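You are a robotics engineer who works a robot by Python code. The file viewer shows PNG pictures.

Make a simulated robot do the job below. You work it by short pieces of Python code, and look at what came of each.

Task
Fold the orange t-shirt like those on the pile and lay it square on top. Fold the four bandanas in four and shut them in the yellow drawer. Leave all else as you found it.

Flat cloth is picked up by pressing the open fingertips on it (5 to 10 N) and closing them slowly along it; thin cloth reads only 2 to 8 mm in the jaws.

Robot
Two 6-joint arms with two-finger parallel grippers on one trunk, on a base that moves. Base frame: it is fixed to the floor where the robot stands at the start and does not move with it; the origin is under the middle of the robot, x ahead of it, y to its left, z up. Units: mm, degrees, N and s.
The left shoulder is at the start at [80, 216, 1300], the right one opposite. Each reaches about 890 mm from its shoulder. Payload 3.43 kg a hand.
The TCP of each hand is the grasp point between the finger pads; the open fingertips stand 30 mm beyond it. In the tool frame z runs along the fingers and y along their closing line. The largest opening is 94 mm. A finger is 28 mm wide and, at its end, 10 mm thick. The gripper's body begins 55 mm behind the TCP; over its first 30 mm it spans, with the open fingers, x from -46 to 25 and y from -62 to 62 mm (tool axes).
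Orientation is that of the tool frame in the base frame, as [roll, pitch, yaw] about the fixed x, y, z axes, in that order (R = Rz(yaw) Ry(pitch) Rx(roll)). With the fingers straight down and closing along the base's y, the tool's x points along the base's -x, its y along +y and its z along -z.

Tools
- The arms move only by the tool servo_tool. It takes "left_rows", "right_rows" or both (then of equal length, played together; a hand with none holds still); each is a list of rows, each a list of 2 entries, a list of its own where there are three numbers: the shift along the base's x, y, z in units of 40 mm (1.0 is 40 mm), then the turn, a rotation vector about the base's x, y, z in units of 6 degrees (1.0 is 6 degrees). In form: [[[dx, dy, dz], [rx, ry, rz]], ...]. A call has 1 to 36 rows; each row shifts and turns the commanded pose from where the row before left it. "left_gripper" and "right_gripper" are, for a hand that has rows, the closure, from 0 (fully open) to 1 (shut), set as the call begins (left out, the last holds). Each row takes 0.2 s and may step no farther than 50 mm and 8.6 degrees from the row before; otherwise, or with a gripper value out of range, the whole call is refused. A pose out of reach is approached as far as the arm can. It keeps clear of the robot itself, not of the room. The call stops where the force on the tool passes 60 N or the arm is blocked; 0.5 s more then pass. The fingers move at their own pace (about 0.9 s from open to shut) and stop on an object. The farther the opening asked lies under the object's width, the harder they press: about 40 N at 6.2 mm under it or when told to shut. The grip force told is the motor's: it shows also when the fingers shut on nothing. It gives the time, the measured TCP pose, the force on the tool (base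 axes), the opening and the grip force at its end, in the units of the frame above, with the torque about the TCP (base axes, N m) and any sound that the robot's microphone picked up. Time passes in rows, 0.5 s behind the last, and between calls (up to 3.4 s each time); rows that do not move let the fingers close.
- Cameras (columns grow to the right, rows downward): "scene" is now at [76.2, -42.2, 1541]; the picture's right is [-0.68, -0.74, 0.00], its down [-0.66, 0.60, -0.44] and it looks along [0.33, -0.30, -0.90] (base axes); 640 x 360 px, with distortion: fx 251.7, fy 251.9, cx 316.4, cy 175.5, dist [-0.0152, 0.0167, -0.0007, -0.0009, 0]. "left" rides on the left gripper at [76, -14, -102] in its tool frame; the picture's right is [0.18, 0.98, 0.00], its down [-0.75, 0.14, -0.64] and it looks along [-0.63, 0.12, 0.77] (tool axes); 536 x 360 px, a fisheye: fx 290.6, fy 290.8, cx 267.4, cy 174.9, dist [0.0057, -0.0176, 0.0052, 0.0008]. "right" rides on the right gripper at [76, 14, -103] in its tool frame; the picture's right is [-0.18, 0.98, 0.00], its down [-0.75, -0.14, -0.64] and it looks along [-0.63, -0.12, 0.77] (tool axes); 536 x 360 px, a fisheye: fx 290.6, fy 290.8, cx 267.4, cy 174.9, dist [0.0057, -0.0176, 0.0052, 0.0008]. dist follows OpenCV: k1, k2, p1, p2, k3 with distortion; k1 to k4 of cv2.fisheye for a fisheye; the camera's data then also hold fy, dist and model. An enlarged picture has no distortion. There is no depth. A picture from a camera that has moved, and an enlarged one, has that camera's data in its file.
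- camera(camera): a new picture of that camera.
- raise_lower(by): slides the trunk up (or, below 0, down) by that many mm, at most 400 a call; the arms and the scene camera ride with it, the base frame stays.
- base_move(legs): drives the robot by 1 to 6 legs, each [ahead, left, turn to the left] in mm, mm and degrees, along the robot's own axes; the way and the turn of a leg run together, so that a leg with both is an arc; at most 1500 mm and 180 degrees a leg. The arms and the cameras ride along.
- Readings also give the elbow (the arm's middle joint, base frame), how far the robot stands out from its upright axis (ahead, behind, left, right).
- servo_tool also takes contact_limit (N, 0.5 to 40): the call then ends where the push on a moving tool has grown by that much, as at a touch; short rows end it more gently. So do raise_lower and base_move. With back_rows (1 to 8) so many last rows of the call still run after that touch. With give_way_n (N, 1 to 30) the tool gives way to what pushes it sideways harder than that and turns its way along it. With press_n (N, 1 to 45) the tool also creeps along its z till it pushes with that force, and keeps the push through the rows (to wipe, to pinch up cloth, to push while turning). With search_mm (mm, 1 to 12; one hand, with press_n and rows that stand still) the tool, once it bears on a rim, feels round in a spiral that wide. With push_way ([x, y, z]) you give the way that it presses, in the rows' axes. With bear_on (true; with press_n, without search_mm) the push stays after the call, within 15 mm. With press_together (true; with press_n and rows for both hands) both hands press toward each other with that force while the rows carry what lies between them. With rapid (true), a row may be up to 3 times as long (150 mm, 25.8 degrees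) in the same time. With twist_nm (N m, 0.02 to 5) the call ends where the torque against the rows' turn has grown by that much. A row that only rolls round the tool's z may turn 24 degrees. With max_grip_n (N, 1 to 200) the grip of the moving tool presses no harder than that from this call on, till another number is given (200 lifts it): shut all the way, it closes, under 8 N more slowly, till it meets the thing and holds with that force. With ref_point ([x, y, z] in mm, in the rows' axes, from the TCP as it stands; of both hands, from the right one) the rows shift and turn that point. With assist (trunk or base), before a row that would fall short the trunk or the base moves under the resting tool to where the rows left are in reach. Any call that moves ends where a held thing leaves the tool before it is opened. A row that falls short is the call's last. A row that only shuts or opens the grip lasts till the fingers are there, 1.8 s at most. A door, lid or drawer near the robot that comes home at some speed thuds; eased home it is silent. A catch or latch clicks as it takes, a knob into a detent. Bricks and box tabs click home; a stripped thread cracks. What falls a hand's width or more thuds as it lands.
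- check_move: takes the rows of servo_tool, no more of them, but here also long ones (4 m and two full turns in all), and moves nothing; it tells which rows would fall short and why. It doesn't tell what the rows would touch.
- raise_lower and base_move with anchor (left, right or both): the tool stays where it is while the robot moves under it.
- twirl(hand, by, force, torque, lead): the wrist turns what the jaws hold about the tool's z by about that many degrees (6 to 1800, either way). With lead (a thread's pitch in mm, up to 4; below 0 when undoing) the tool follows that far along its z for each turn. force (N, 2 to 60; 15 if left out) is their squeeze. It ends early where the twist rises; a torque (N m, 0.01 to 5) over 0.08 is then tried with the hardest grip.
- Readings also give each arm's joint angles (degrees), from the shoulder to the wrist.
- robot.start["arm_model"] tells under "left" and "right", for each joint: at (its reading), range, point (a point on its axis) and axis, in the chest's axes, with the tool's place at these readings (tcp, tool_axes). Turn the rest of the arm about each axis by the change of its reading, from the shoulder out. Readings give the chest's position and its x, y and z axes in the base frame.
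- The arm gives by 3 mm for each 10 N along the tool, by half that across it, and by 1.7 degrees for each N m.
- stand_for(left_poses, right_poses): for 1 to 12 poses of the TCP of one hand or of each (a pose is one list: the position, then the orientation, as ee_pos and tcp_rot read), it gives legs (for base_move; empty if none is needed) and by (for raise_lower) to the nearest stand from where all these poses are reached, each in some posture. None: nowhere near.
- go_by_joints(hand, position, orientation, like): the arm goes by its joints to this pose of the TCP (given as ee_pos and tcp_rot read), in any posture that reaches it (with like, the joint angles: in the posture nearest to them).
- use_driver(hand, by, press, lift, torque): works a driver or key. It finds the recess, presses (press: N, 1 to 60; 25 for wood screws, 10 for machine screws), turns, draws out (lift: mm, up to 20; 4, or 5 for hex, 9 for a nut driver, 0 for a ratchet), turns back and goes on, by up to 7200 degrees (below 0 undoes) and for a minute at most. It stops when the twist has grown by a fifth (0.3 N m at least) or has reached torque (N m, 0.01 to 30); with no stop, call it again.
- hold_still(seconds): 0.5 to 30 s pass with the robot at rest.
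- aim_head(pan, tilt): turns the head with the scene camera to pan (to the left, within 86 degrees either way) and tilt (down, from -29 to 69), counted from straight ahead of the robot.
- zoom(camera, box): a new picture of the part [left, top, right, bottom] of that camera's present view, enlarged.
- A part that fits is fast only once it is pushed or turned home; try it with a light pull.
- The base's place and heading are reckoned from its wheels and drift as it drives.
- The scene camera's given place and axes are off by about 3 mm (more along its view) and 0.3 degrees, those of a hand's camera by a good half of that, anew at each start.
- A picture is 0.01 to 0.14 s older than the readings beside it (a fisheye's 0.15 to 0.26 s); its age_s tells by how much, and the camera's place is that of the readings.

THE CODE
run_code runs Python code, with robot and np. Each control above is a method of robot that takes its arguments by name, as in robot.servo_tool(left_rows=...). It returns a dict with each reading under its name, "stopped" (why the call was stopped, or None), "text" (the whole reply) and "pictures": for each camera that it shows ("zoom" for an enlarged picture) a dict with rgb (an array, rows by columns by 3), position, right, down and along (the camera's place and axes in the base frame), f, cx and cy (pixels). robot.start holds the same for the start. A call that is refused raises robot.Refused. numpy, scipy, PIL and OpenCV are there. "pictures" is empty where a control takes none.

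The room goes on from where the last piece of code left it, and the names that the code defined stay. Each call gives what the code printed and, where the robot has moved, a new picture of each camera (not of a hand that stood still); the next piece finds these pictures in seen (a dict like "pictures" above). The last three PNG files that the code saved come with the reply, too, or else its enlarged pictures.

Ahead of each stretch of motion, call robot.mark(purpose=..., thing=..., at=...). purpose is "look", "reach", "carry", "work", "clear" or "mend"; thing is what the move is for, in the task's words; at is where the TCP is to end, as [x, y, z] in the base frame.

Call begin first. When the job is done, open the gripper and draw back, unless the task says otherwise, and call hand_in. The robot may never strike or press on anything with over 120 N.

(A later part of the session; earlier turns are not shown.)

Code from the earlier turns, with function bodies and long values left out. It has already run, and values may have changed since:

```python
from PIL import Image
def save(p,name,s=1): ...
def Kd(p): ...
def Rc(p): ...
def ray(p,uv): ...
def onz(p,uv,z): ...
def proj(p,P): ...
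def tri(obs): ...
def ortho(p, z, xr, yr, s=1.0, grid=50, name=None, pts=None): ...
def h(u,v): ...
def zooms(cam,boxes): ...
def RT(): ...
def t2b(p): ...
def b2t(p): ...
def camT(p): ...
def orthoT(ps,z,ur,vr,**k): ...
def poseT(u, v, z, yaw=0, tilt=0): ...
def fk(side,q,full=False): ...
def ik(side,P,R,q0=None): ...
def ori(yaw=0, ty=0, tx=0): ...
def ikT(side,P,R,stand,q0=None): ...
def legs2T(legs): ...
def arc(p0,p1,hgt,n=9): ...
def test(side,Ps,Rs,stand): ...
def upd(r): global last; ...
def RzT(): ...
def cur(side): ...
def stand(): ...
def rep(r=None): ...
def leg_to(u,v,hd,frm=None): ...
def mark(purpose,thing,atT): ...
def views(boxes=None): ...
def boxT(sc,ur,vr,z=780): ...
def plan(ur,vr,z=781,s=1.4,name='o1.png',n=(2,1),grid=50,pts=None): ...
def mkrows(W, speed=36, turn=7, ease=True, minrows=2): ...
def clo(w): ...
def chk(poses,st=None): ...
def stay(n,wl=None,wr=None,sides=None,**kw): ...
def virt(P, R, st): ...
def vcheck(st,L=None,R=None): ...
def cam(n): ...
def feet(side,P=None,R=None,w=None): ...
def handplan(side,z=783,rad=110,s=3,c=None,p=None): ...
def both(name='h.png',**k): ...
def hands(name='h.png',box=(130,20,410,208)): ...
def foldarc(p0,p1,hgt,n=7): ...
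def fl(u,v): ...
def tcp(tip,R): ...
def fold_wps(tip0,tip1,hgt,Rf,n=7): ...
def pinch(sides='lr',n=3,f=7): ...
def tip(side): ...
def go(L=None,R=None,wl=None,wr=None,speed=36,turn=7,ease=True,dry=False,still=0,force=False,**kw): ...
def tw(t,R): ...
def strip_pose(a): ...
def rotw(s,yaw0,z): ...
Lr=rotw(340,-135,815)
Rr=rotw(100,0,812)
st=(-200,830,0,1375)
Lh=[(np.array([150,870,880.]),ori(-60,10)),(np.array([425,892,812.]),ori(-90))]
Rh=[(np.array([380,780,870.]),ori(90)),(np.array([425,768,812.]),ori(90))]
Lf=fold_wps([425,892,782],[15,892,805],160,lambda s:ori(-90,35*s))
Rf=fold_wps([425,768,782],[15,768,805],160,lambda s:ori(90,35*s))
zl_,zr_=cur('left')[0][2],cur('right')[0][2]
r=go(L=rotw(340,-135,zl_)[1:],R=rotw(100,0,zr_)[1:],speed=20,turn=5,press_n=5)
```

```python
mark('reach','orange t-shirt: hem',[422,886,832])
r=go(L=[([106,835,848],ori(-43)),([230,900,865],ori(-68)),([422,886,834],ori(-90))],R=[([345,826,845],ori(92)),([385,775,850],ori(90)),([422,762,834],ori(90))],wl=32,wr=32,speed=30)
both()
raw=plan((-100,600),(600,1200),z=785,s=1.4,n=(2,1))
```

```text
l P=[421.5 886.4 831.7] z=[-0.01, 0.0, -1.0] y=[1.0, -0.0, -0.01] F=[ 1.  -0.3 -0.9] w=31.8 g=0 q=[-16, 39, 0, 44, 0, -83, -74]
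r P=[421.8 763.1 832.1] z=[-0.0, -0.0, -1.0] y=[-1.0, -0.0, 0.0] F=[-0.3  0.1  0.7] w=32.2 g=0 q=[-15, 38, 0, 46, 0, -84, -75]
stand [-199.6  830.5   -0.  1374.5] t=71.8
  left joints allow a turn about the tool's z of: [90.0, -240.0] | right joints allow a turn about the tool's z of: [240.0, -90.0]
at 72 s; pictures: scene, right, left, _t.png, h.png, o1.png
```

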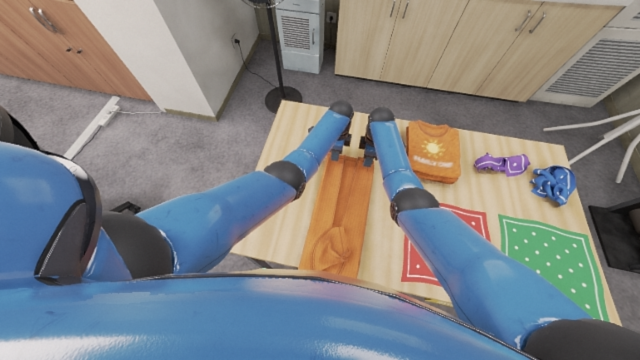

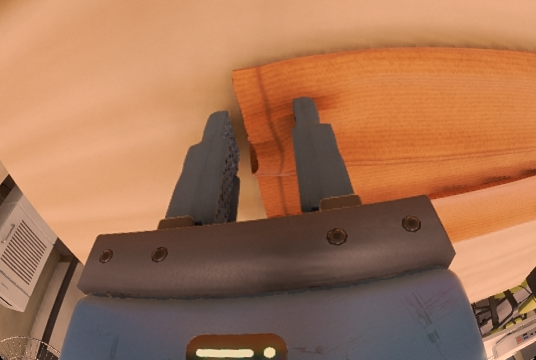

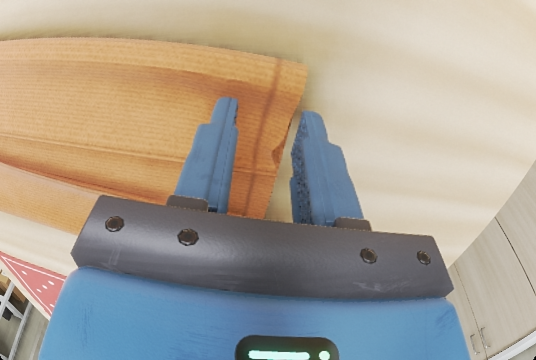

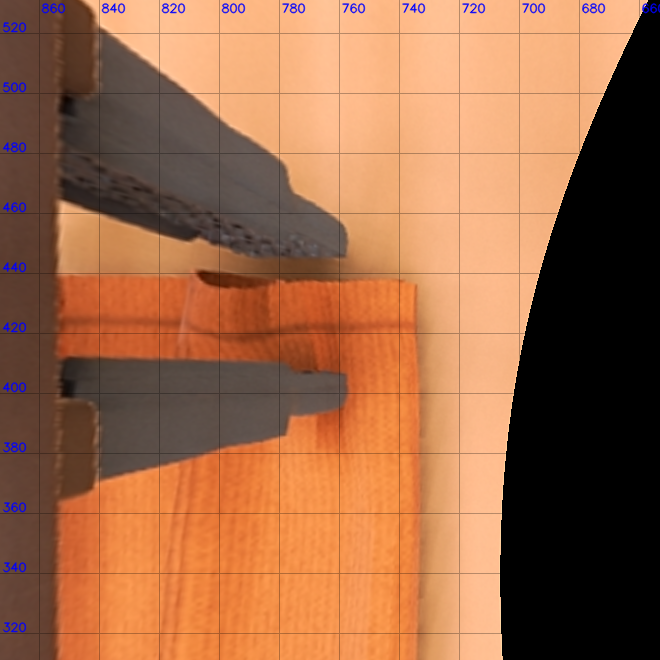

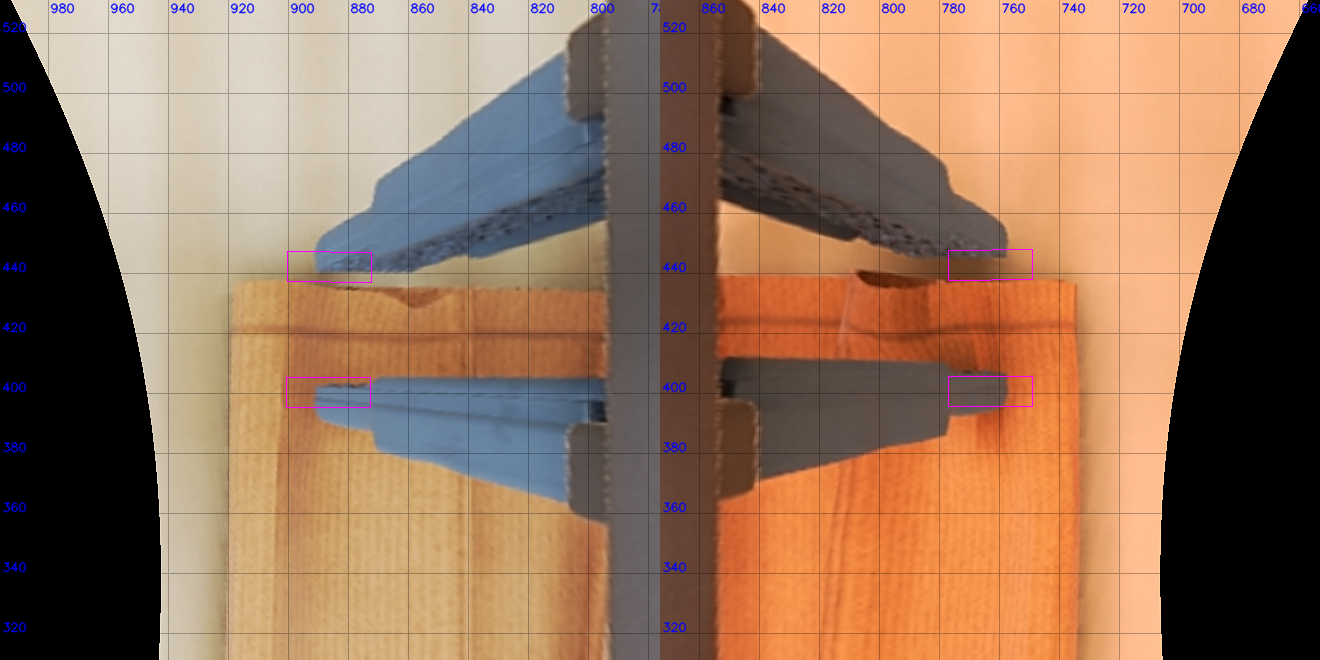

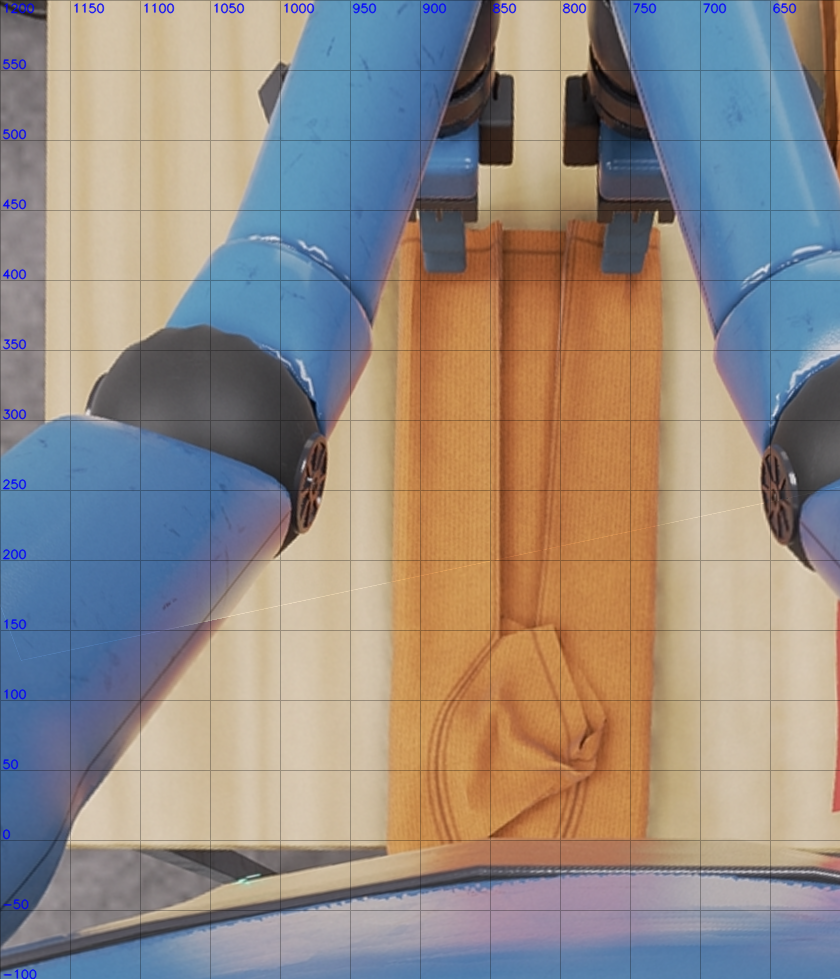

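```python
mark('work','orange t-shirt: pinch the hem',[415,887,814])
r=go(L=[([415,887,828],ori(-90)),[415,887,817]],R=[([415,762,828],ori(90)),[415,762,817]],speed=10)
r=pinch()
hands()
```

```text
l P=[415.  886.7 816.6] z=[0.01, -0.0, -1.0] y=[1.0, 0.01, 0.01] F=[-1.1 -1.3 -0.6] w=31.8 g=0 q=[-16, 37, 0, 44, 0, -81, -73]
r P=[415.2 761.9 816.2] z=[-0.0, -0.0, -1.0] y=[-1.0, -0.0, 0.0] F=[0.  1.1 1.3] w=32.2 g=0 q=[-16, 37, 0, 44, 0, -81, -75]
stand [-199.3  830.4   -0.  1374.6] t=73.0
  left joints allow a turn about the tool's z of: [100.0, -240.0] | right joints allow a turn about the tool's z of: [240.0, -90.0]
l P=[415.3 886.6 814.1] z=[0.01, -0.0, -1.0] y=[1.0, 0.01, 0.01] F=[-0.2 -0.8  6.7] w=31.8 g=0 q=[-16, 38, 0, 42, 0, -79, -73]
r P=[415.  762.  814.8] z=[0.0, -0.0, -1.0] y=[-1.0, -0.0, -0.0] F=[-0.6  0.4  5.5] w=32.2 g=0 q=[-16, 37, 0, 43, 0, -80, -75]
stand [-201.5  830.4   -0.  1374.7] t=73.8
  left joints allow a turn about the tool's z of: [100.0, -240.0] | right joints allow a turn about the tool's z of: [240.0, -90.0]
l P=[415.1 886.2 814.3] z=[0.01, -0.0, -1.0] y=[1.0, 0.01, 0.01] F=[0.2 1.7 7.3] w=5.6 g=10 q=[-17, 38, 0, 42, 0, -79, -73]
r P=[415.3 762.4 814.7] z=[-0.0, 0.0, -1.0] y=[-1.0, -0.0, -0.0] F=[-0.6 -0.1  6.7] w=5.8 g=5 q=[-15, 38, 0, 43, 0, -80, -75]
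stand [-201.7  830.4   -0.  1374.6] t=77.4
  left joints allow a turn about the tool's z of: [100.0, -240.0] | right joints allow a turn about the tool's z of: [240.0, -90.0]
at 77 s; pictures: scene, right, left, h.png
```

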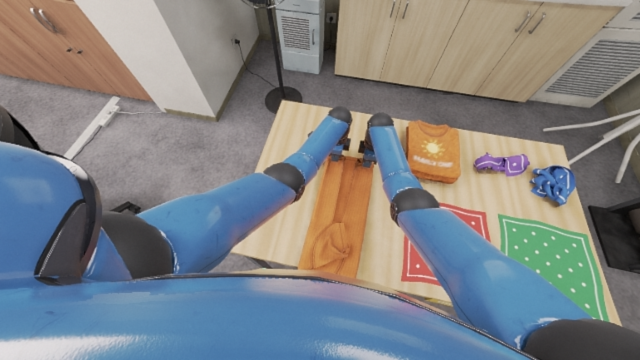

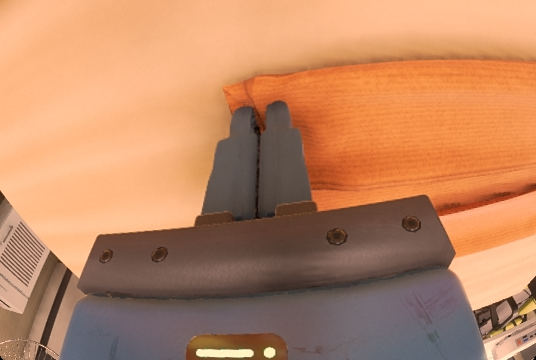

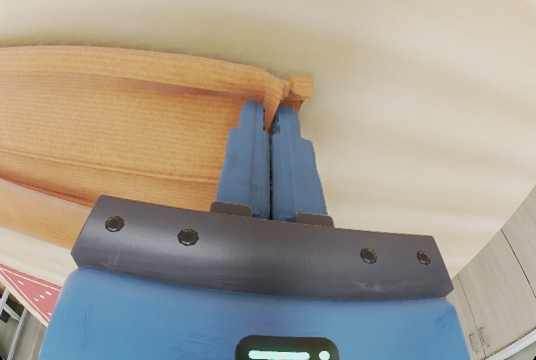

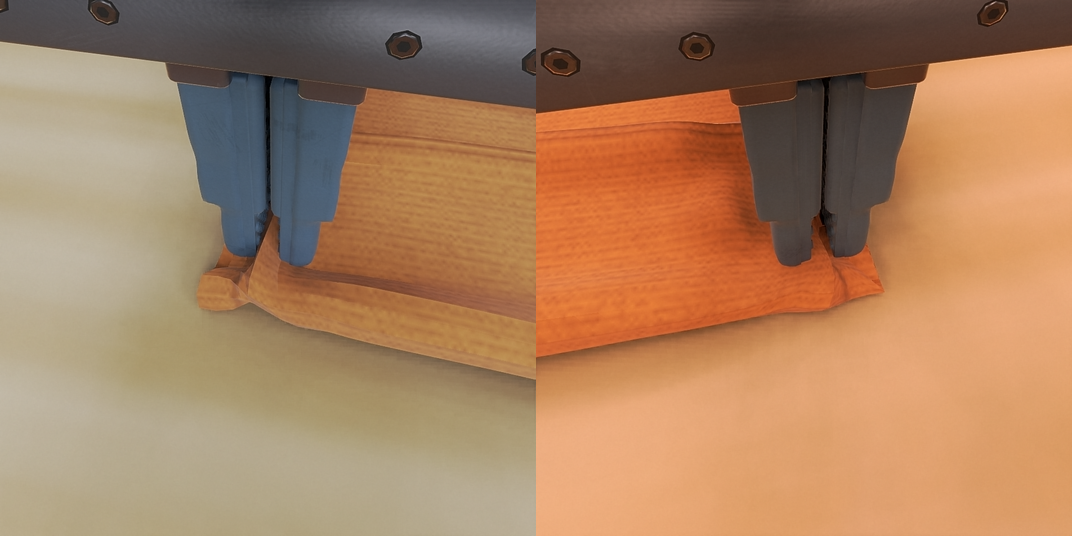

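```python
st=(-450,830,0,1375)
def pair(t,ty,dv=62,vc=825): return tw([t[0],vc+dv,t[1]],ori(-90,ty)),tw([t[0],vc-dv,t[1]],ori(90,ty))
seq=[pair((90,915),25),pair((40,870),38),pair((10,808),45),pair((-30,805),30),pair((-80,830),50),pair((-70,790),78,68),pair((-8,785),78,68),pair((-8,900),78,68),pair((-8,1110),70,68)]
print(vcheck(st,L=[a for a,b in seq],R=[b for a,b in seq]))
s1=[pair((398,845),8),pair((340,915),25)]
mark('work','orange t-shirt: fold the hem up to the shoulders',[-11,887,829])
r=go(L=[a for a,b in s1],R=[b for a,b in s1],wl=0,wr=0,speed=24,max_grip_n=30)
hands()
```

```text
left hand would fall short: row 6 (row 6: the arm would meet the robot's body; short by 24.0 mm and 13.0 degrees; another posture of the arm reaches the last pose; with assist the robot looks for a place from which the rows are in reach)
right hand would fall short: row 6 (row 6: the arm would meet the robot's body; short by 16.0 mm and 8.0 degrees; another posture of the arm reaches the last pose; with assist the robot looks for a place from which the rows are in reach)
l P=[327.1 887.4 939.2] z=[0.41, -0.0, -0.91] y=[0.91, 0.0, 0.41] F=[ 2.7 -2.3  0. ] w=4.0 g=40 q=[-24, 9, 0, 107, -9, -93, -69]
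r P=[326.8 761.8 938.1] z=[0.42, 0.0, -0.91] y=[-0.91, 0.0, -0.42] F=[ 0.5  1.  -1.6] w=2.4 g=28 q=[-22, 8, 0, 108, -9, -92, -70]
stand [-199.9  830.6   -0.  1374.5] t=79.5
  left joints allow a turn about the tool's z of: [100.0, -240.0] | right joints allow a turn about the tool's z of: [240.0, -100.0]
at 80 s; pictures: scene, right, left, h.png
```

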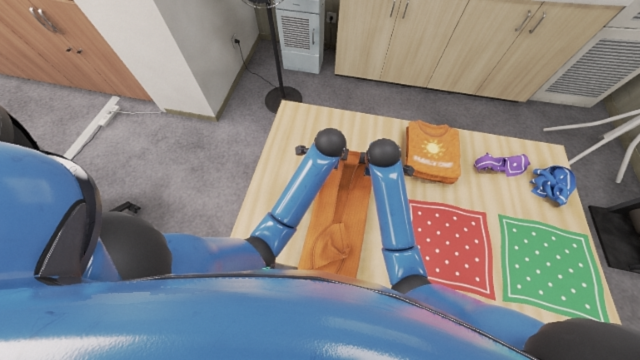

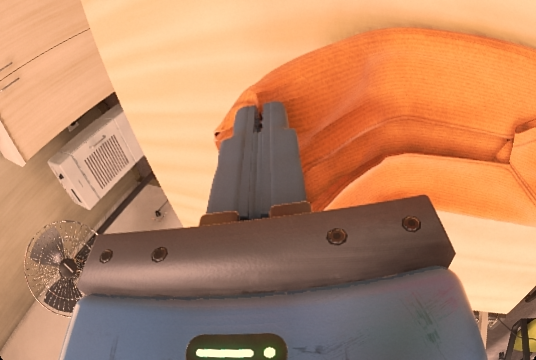

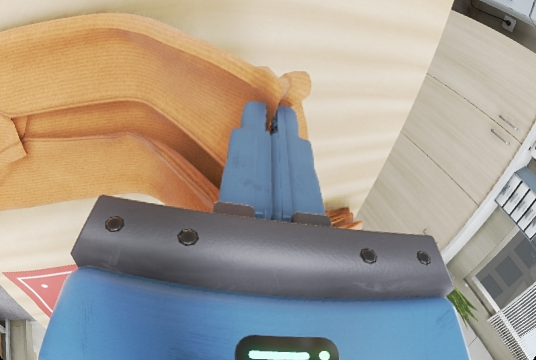

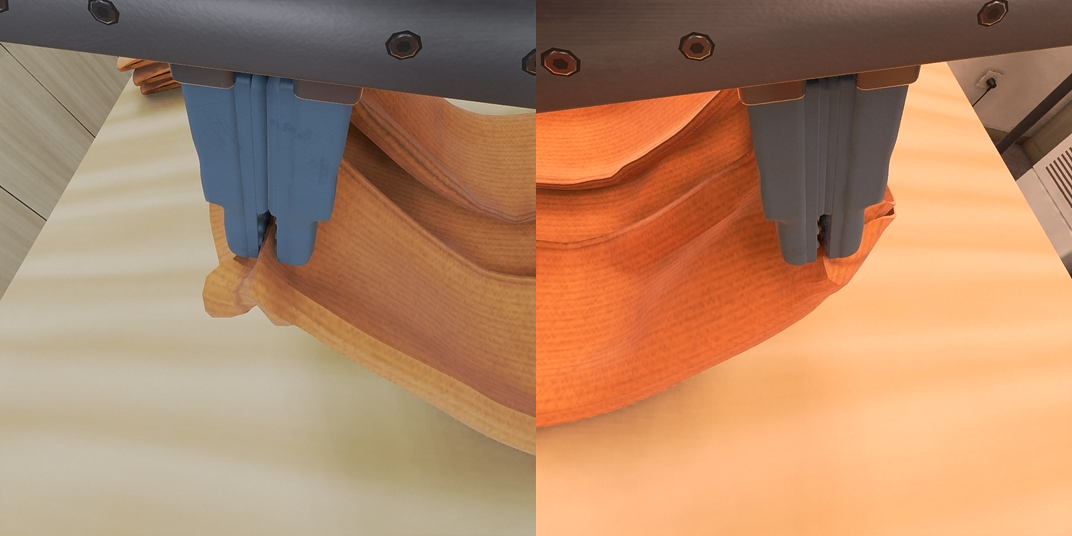

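```python
r=upd(robot.base_move(legs=[[-265,0,0]])); rep(r)
s2=[pair((40,868),38),pair((12,812),45)]
r=go(L=[a for a,b in s2],R=[b for a,b in s2],speed=22)
hands()
raw=plan((-150,400),(600,1100),z=790,s=1.8,n=(2,1))
```

```text
l P=[ 63.7 887.8 939.4] z=[0.42, -0.0, -0.91] y=[0.91, -0.0, 0.42] F=[ 0.9 -1.2  1. ] w=4.0 g=40 q=[-24, 9, 0, 107, -10, -92, -69]
r P=[ 63.3 762.6 939.2] z=[0.42, -0.0, -0.91] y=[-0.91, 0.0, -0.42] F=[-0.6  1.2 -0.2] w=2.4 g=28 q=[-22, 8, 0, 108, -9, -92, -70]
stand [-463.8  831.5   -0.1 1374.5] t=82.0
l P=[ -8.1 886.7 832.7] z=[0.71, -0.0, -0.71] y=[0.71, -0.0, 0.71] F=[ 1.6 -0.7  0.6] w=3.8 g=40 q=[-35, -12, 0, 102, -29, -55, -46]
r P=[ -7.8 763.1 832.7] z=[0.71, 0.0, -0.71] y=[-0.71, 0.0, -0.71] F=[-1.6  0.7  0.2] w=2.4 g=27 q=[-33, -13, 0, 103, -28, -54, -48]
stand [-461.7  831.4   -0.1 1374.5] t=84.1
  left joints allow a turn about the tool's z of: [120.0, -210.0] | right joints allow a turn about the tool's z of: [220.0, -120.0]
at 84 s; pictures: scene, right, left, h.png, o1.png
```

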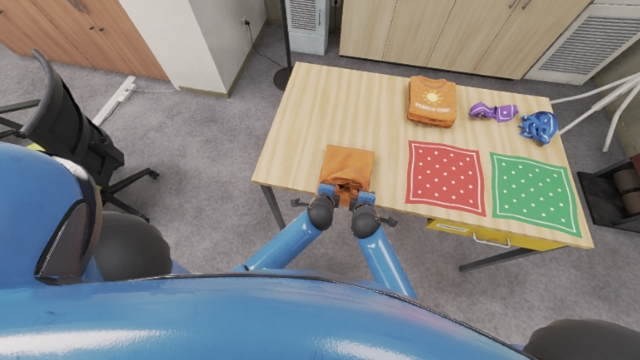

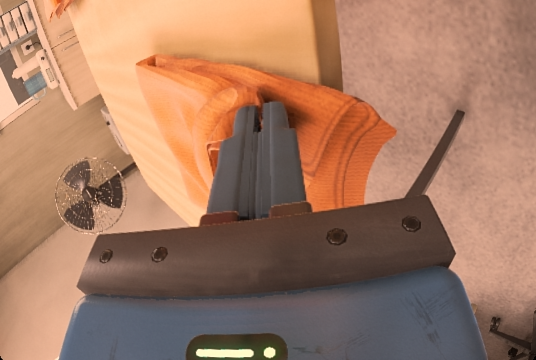

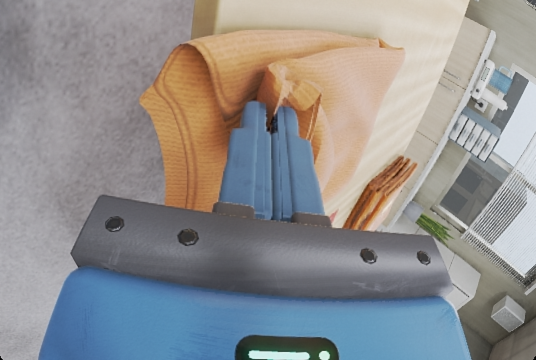

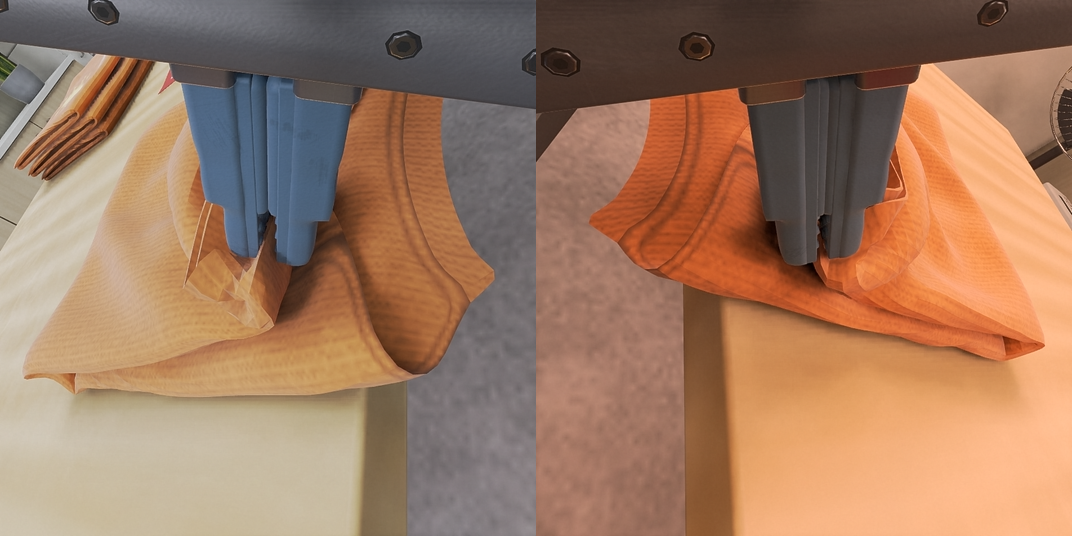

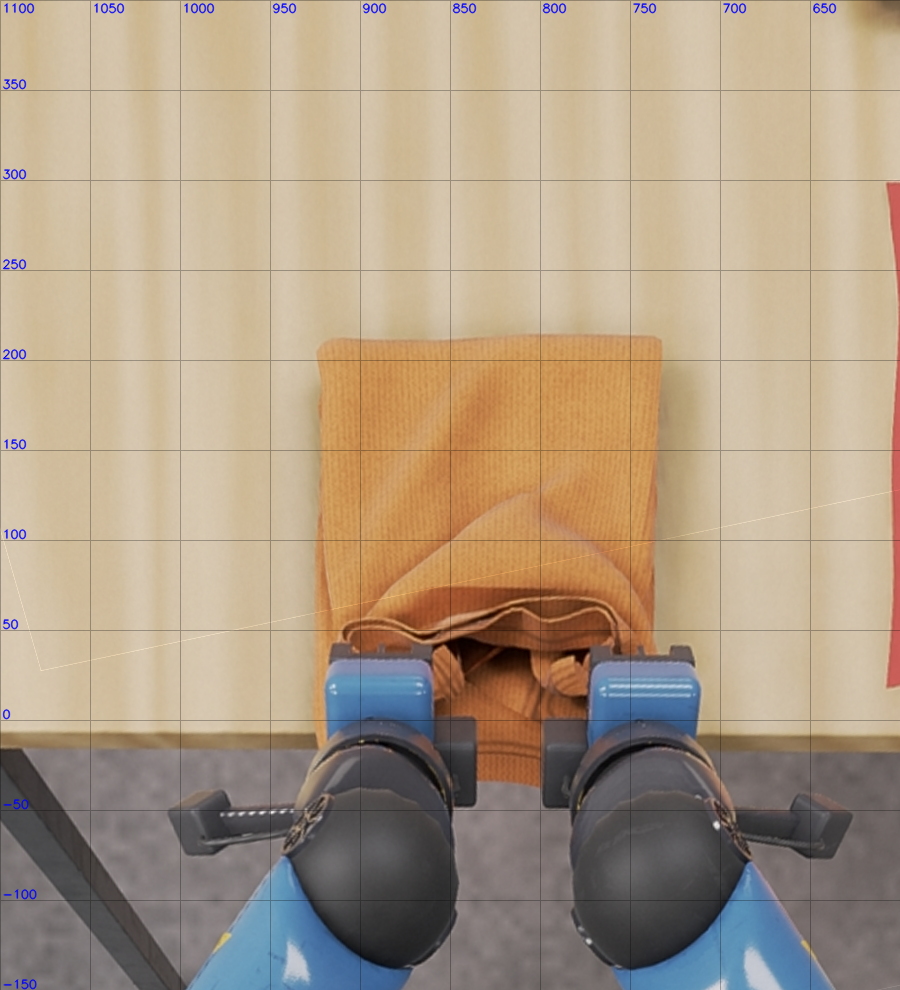

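```python
s3=[pair((0,811),45)]
r=go(L=[a for a,b in s3],R=[b for a,b in s3],speed=7,ease=False)
s4=[pair((-2,813),43),pair((-20,809),28),pair((-55,807),15),pair((-75,830),15)]
mark('clear','orange t-shirt: let the hem go and comb it flat',s4[-1][0][0])
r=go(L=[a for a,b in s4],R=[b for a,b in s4],wl=26,wr=26,speed=16)
hands()
raw=plan((-150,300),(600,1100),z=790,s=1.8,n=(2,1))
```

```text
l P=[-21.5 887.6 832. ] z=[0.71, 0.0, -0.71] y=[0.71, 0.0, 0.71] F=[ 1.2 -0.8  1.3] w=3.8 g=40 q=[-36, -14, 0, 104, -31, -56, -43]
r P=[-21.  762.7 832.6] z=[0.71, -0.0, -0.71] y=[-0.71, -0.0, -0.71] F=[-0.6  2.  -0.6] w=2.4 g=28 q=[-34, -15, 0, 105, -30, -54, -46]
stand [-461.9  831.5   -0.1 1374.5] t=85.4
  left joints allow a turn about the tool's z of: [130.0, -210.0] | right joints allow a turn about the tool's z of: [210.0, -120.0]
l P=[-82.  887.  859.3] z=[0.26, 0.0, -0.97] y=[0.97, 0.0, 0.26] F=[-0.3 -1.   0.2] w=25.9 g=0 q=[-33, -10, 0, 114, -8, -92, -58]
r P=[-83.4 763.4 858.1] z=[0.26, -0.0, -0.97] y=[-0.97, -0.0, -0.26] F=[-0.8  0.9 -0.8] w=26.4 g=0 q=[-31, -10, 0, 115, -8, -92, -60]
stand [-461.5  831.5   -0.1 1374.5] t=87.5
  left joints allow a turn about the tool's z of: [110.0, -230.0] | right joints allow a turn about the tool's z of: [230.0, -110.0]
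at 87 s; pictures: scene, right, left, h.png, o1.png
```

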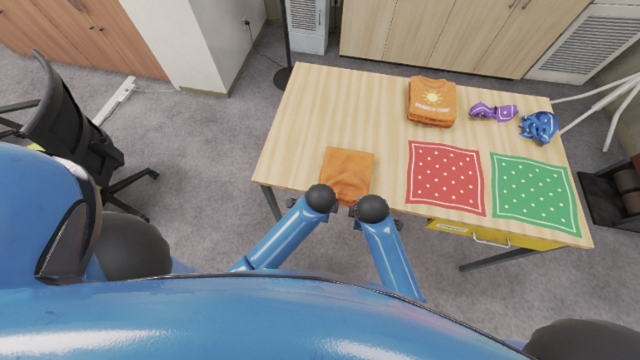

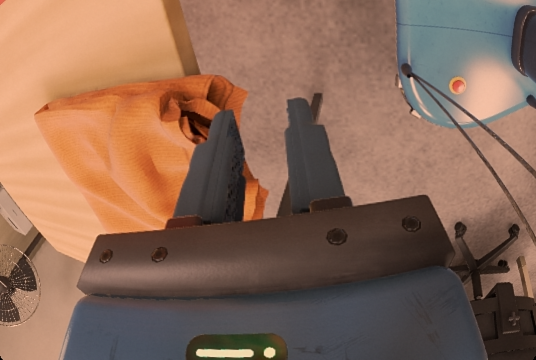

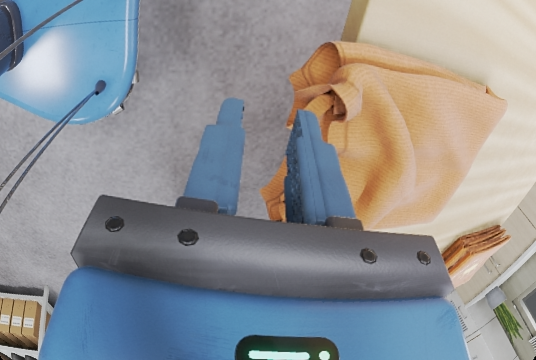

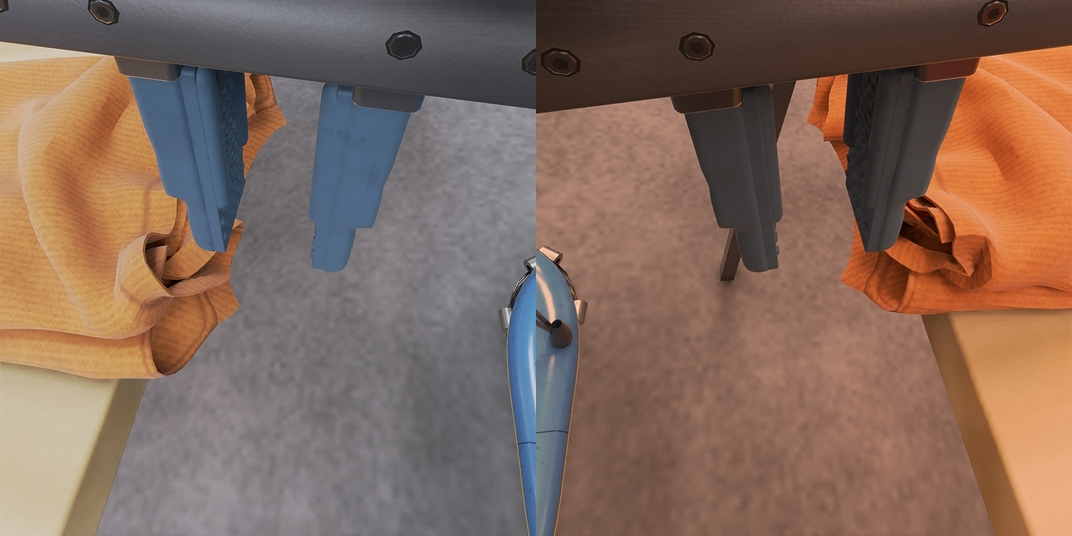

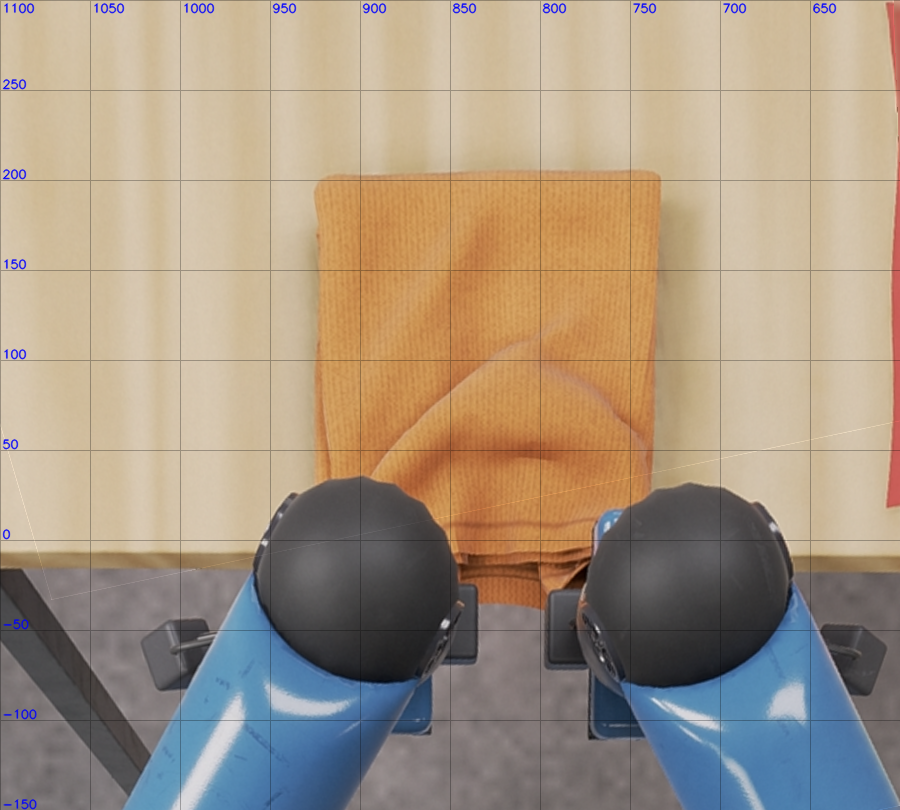

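```python
zl=zooms('left',[[255,20,435,200]])[0]; zr=zooms('right',[[100,30,280,210]])[0]
Image.fromarray(np.hstack([zl['rgb'][::-1,::-1],zr['rgb'][::-1,::-1]])).resize((1400,700),Image.LANCZOS).save('z2.png')
orthoT([cam('left')],792,(-100,220),(700,1000),s=2.2,grid=20,name='a.png'); orthoT([cam('right')],792,(-100,220),(680,980),s=2.2,grid=20,name='b.png')
Image.fromarray(np.hstack([np.array(Image.open(n)) for n in('a.png','b.png')])).save('h.png')
import os; os.remove('a.png'); os.remove('b.png')
```

```text
at 87 s; pictures: z2.png, h.png
```

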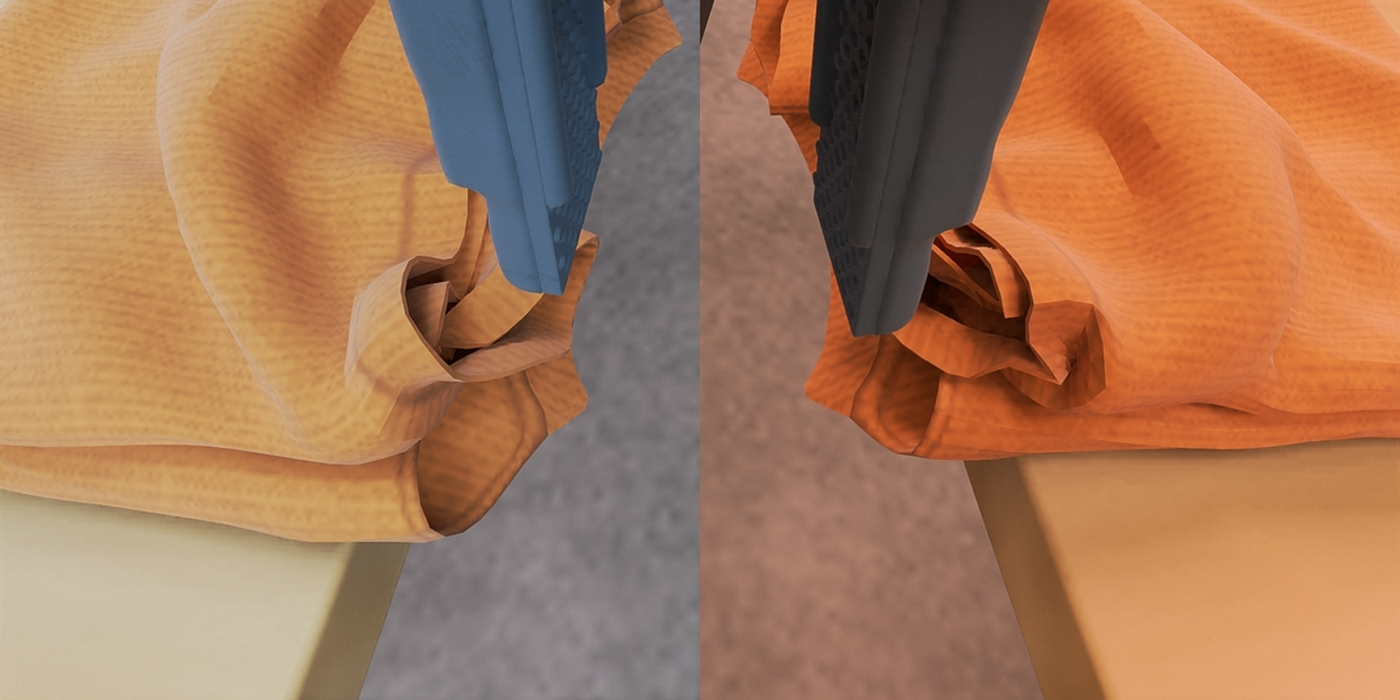

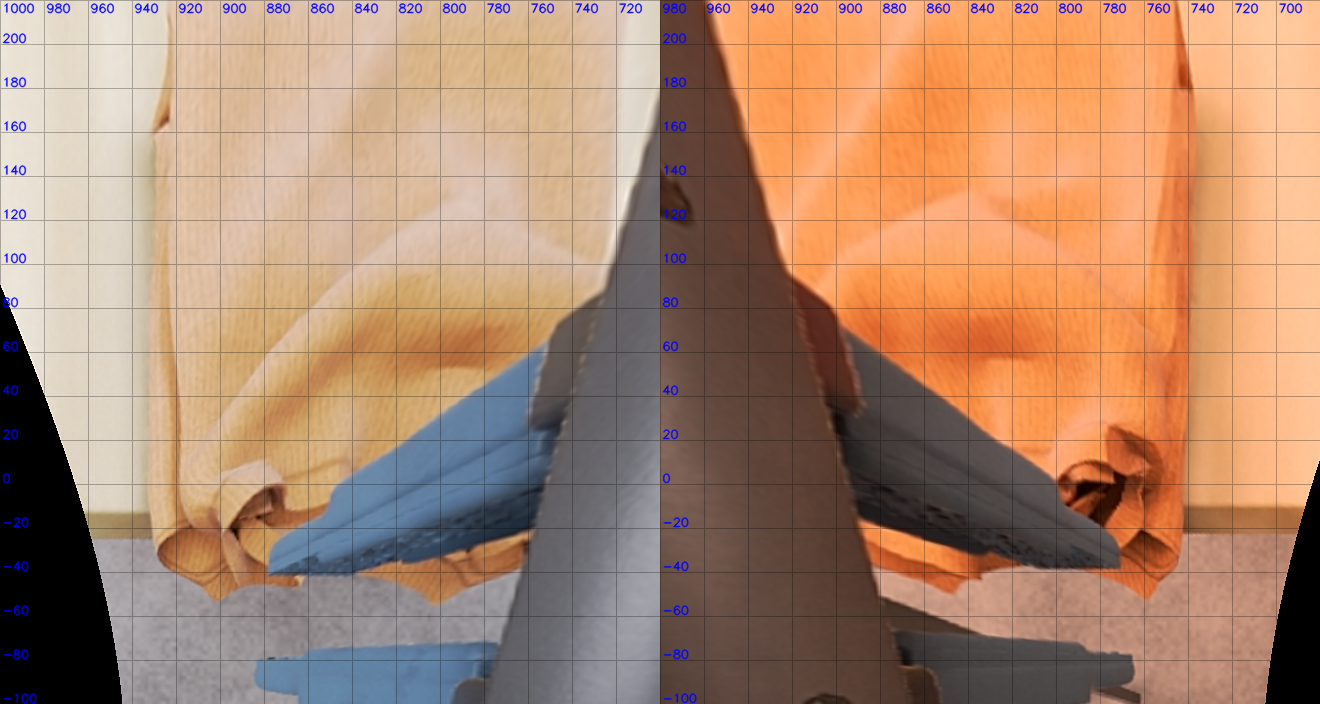

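```python
def pair2(t,ty,vl,vr): return tw([t[0],vl,t[1]],ori(-90,ty)),tw([t[0],vr,t[1]],ori(90,ty))
def go2(seq,**k): return go(L=[a for a,b in seq],R=[b for a,b in seq],**k)
VL,VR=895,760
mark('work','orange t-shirt: slide the packet over the table edge',tcp([14,VL,790],ori(-90,15)))
r=go2([pair2((-30,850),15,VL,VR),pair2((38,840),15,VL,VR),pair2((44,800),15,VL,VR)],wl=4,wr=4,speed=24,max_grip_n=200)
r=stay(4,sides='lr',press_n=4)
PL,PR=cur('left')[0],cur('right')[0]
r=go(L=[PL+[-32,0,0]],R=[PR+[-32,0,0]],speed=10,press_n=4)
print(tip('left'),tip('right'))
r=go2([pair2((10,804),15,VL,VR),pair2((-25,800),18,VL,VR),pair2((-70,798),25,VL,VR),pair2((-95,810),35,VL,VR)],speed=16)
hands()
raw=plan((-150,300),(600,1100),z=790,s=1.8,n=(2,1))
```

```text
l P=[ 36.6 894.7 828.9] z=[0.26, 0.0, -0.97] y=[0.97, 0.0, 0.26] F=[0.5 1.  0.4] w=3.8 g=0 q=[-22, 6, 0, 92, -6, -84, -67]
r P=[ 37.2 759.4 829.3] z=[0.26, 0.01, -0.96] y=[-0.97, 0.0, -0.26] F=[-1.5 -0.4 -0.3] w=3.7 g=0 q=[-21, 6, 0, 93, -5, -84, -69]
stand [-461.6  831.6   -0.1 1374.5] t=90.0
  left joints allow a turn about the tool's z of: [100.0, -240.0] | right joints allow a turn about the tool's z of: [240.0, -100.0]
l P=[ 36.9 894.7 825.1] z=[0.26, 0.0, -0.97] y=[0.97, 0.0, 0.26] F=[0.2 0.5 0.2] w=3.8 g=0 q=[-22, 6, 0, 91, -6, -84, -67]
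r P=[ 37.9 759.6 824.4] z=[0.26, 0.01, -0.96] y=[-0.97, 0.0, -0.26] F=[-1.1 -0.7  0.2] w=3.7 g=0 q=[-21, 6, 0, 92, -5, -83, -69]
stand [-461.7  831.5   -0.1 1374.5] t=91.4
  left joints allow a turn about the tool's z of: [100.0, -240.0] | right joints allow a turn about the tool's z of: [240.0, -100.0]
l P=[  7.4 894.5 820.5] z=[0.26, -0.0, -0.97] y=[0.97, 0.0, 0.26] F=[-0.1 -2.5  3.4] w=3.5 g=0 q=[-24, 2, 0, 96, -6, -84, -66]
r P=[  8.  759.4 819.9] z=[0.27, 0.01, -0.96] y=[-0.96, 0.0, -0.27] F=[0.5 1.  4.5] w=3.4 g=0 q=[-23, 1, 0, 96, -5, -83, -67]
stand [-462.3  831.6   -0.1 1374.6] t=92.8
  left joints allow a turn about the tool's z of: [100.0, -230.0] | right joints allow a turn about the tool's z of: [240.0, -100.0]
[ 15.3 894.5 791.5] [ 16.  759.7 791. ]
l P=[-112.8  895.1  833.2] z=[0.57, -0.0, -0.82] y=[0.82, -0.01, 0.57] F=[ 2.5 -0.5 -0.6] w=3.8 g=0 q=[-45, -22, 0, 115, -26, -68, -41]
r P=[-112.6  760.   832.9] z=[0.57, -0.0, -0.82] y=[-0.82, 0.0, -0.57] F=[-0.8  0.5 -0.2] w=3.7 g=0 q=[-44, -23, 0, 115, -25, -68, -42]
stand [-461.8  831.5   -0.1 1374.5] t=95.4
  left joints allow a turn about the tool's z of: [130.0, -210.0] | right joints allow a turn about the tool's z of: [210.0, -130.0]
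at 95 s; pictures: scene, right, left, h.png, o1.png
```

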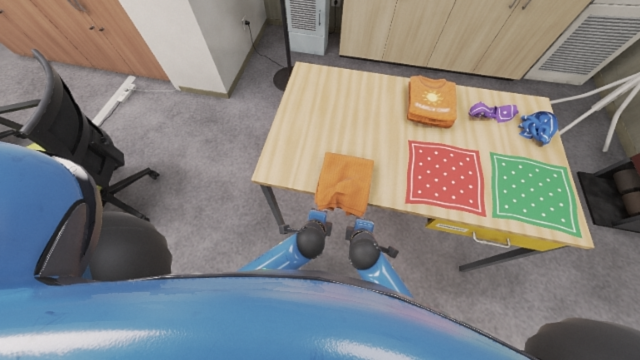

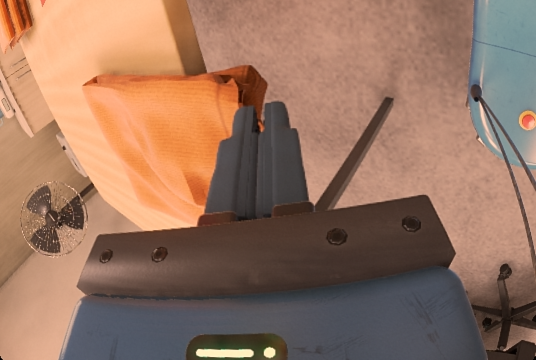

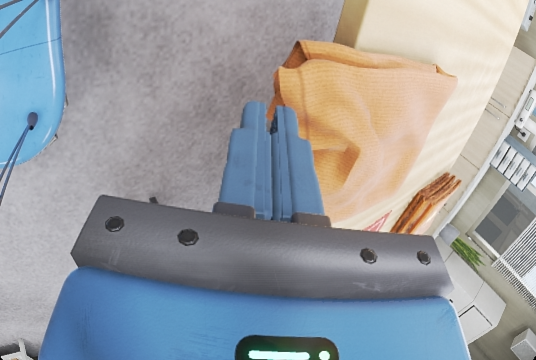

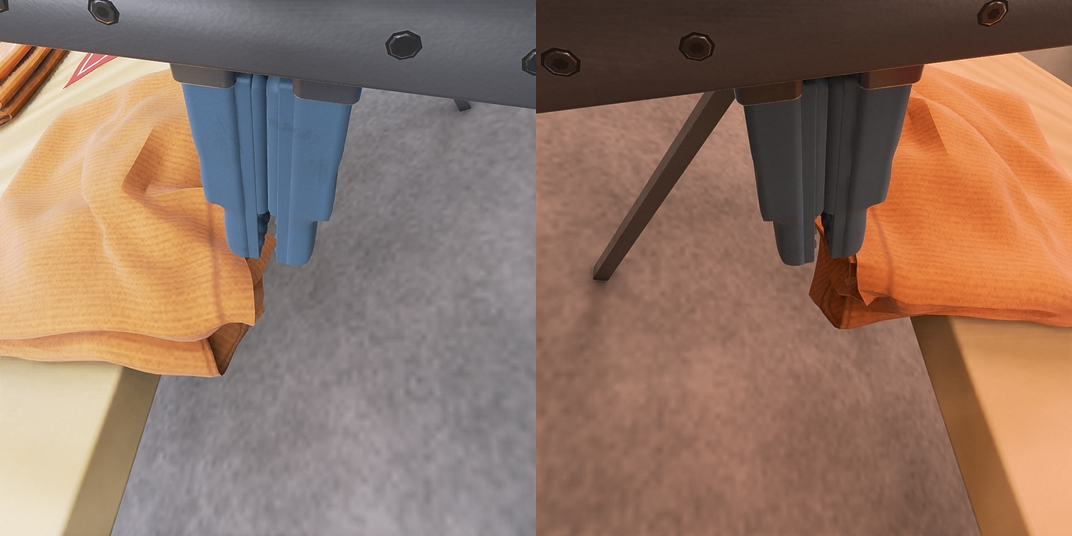

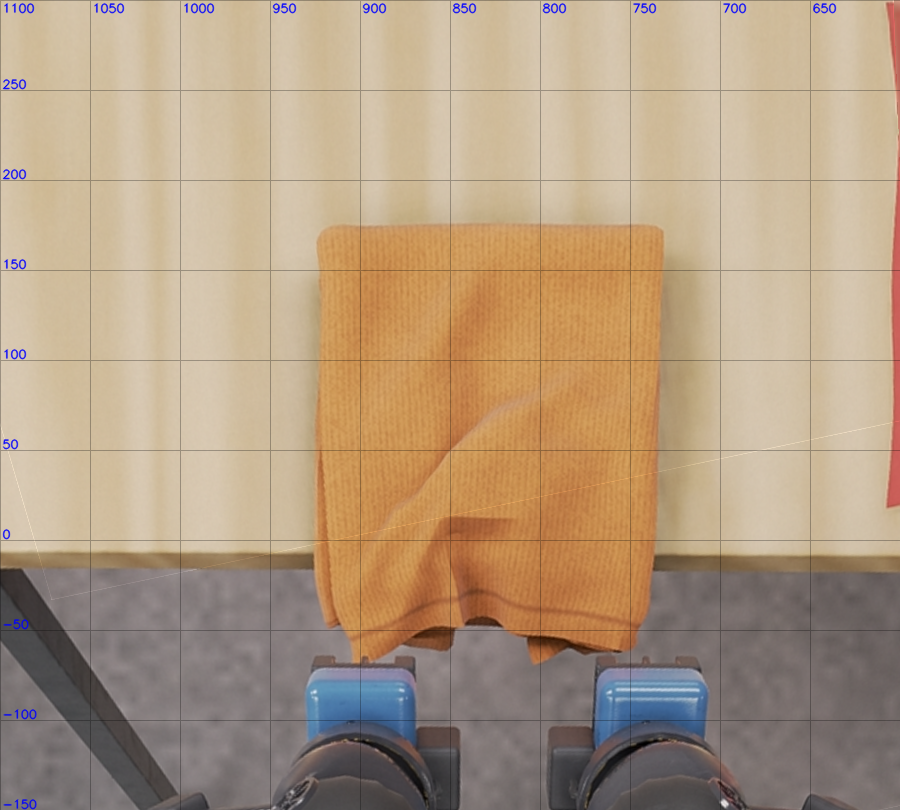

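```python
zl=zooms('left',[[230,10,390,170]])[0]; zr=zooms('right',[[160,30,320,190]])[0]
Image.fromarray(np.hstack([zl['rgb'],zr['rgb']])).save('z2.png')
sc=cam('scene'); zs_=zooms('scene',[[300,175,380,220]])[0]; save(zs_,'z1.png',2)
seq=[pair2((-105,790),48,893,760),pair2((-85,768),62,893,760),pair2((-50,768),74,893,760),pair2((-19,779),78,893,760)]
go2(seq,dry=True);
```

```text
N 8 model {'left': (np.float64(0.0), 1, 9, [-60.0, -25.0, 0.0, 76.0, -100.0, -68.0, -41.0], [-45.0, -15.0, 0.0, 115.0, -26.0, -49.0, 28.0]), 'right': (np.float64(0.0), 8, 9, [-58.0, -27.0, 0.0, 76.0, -101.0, -67.0, -42.0], [-43.0, -16.0, 0.0, 115.0, -25.0, -47.0, 29.0])}
every row is in reach
at 95 s; pictures: scene, z2.png, z1.png
```

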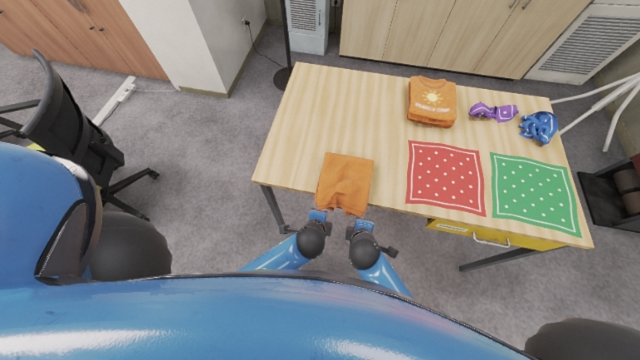

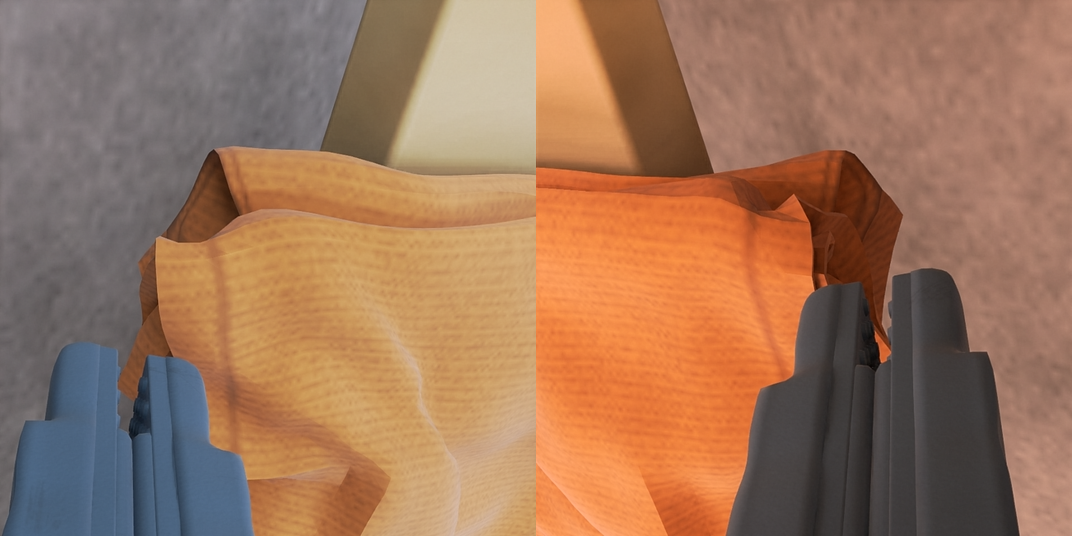

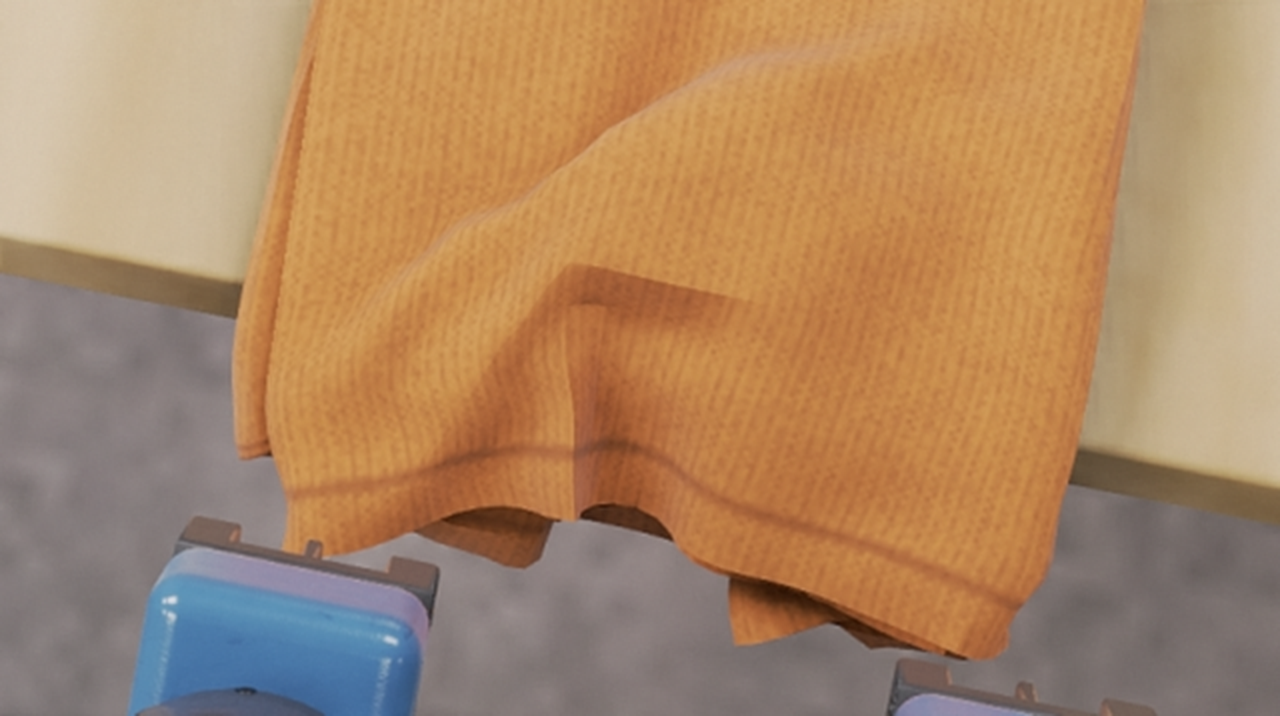

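```python
mark('reach','orange t-shirt: the folded packet at its shoulders',seq[-1][0][0])
r=go2(seq,wl=94,wr=94,speed=20,turn=6)
hands(box=(110,0,430,214))
```

```text
l P=[-48.1 893.3 784.6] z=[0.98, 0.0, -0.21] y=[0.21, 0.0, 0.98] F=[ 3.3 -0.4  0.9] w=93.9 g=0 q=[-49, -15, 0, 76, -100, -49, 28]
r P=[-47.9 760.8 785.6] z=[0.98, -0.01, -0.21] y=[-0.21, -0.0, -0.98] F=[-3.4  1.4 -1. ] w=93.9 g=0 q=[-48, -16, 0, 76, -101, -48, 28]
stand [-461.6  831.6   -0.1 1374.5] t=97.7
  left joints allow a turn about the tool's z of: [200.0, -140.0] | right joints allow a turn about the tool's z of: [140.0, -200.0]
at 98 s; pictures: scene, right, left, h.png
```

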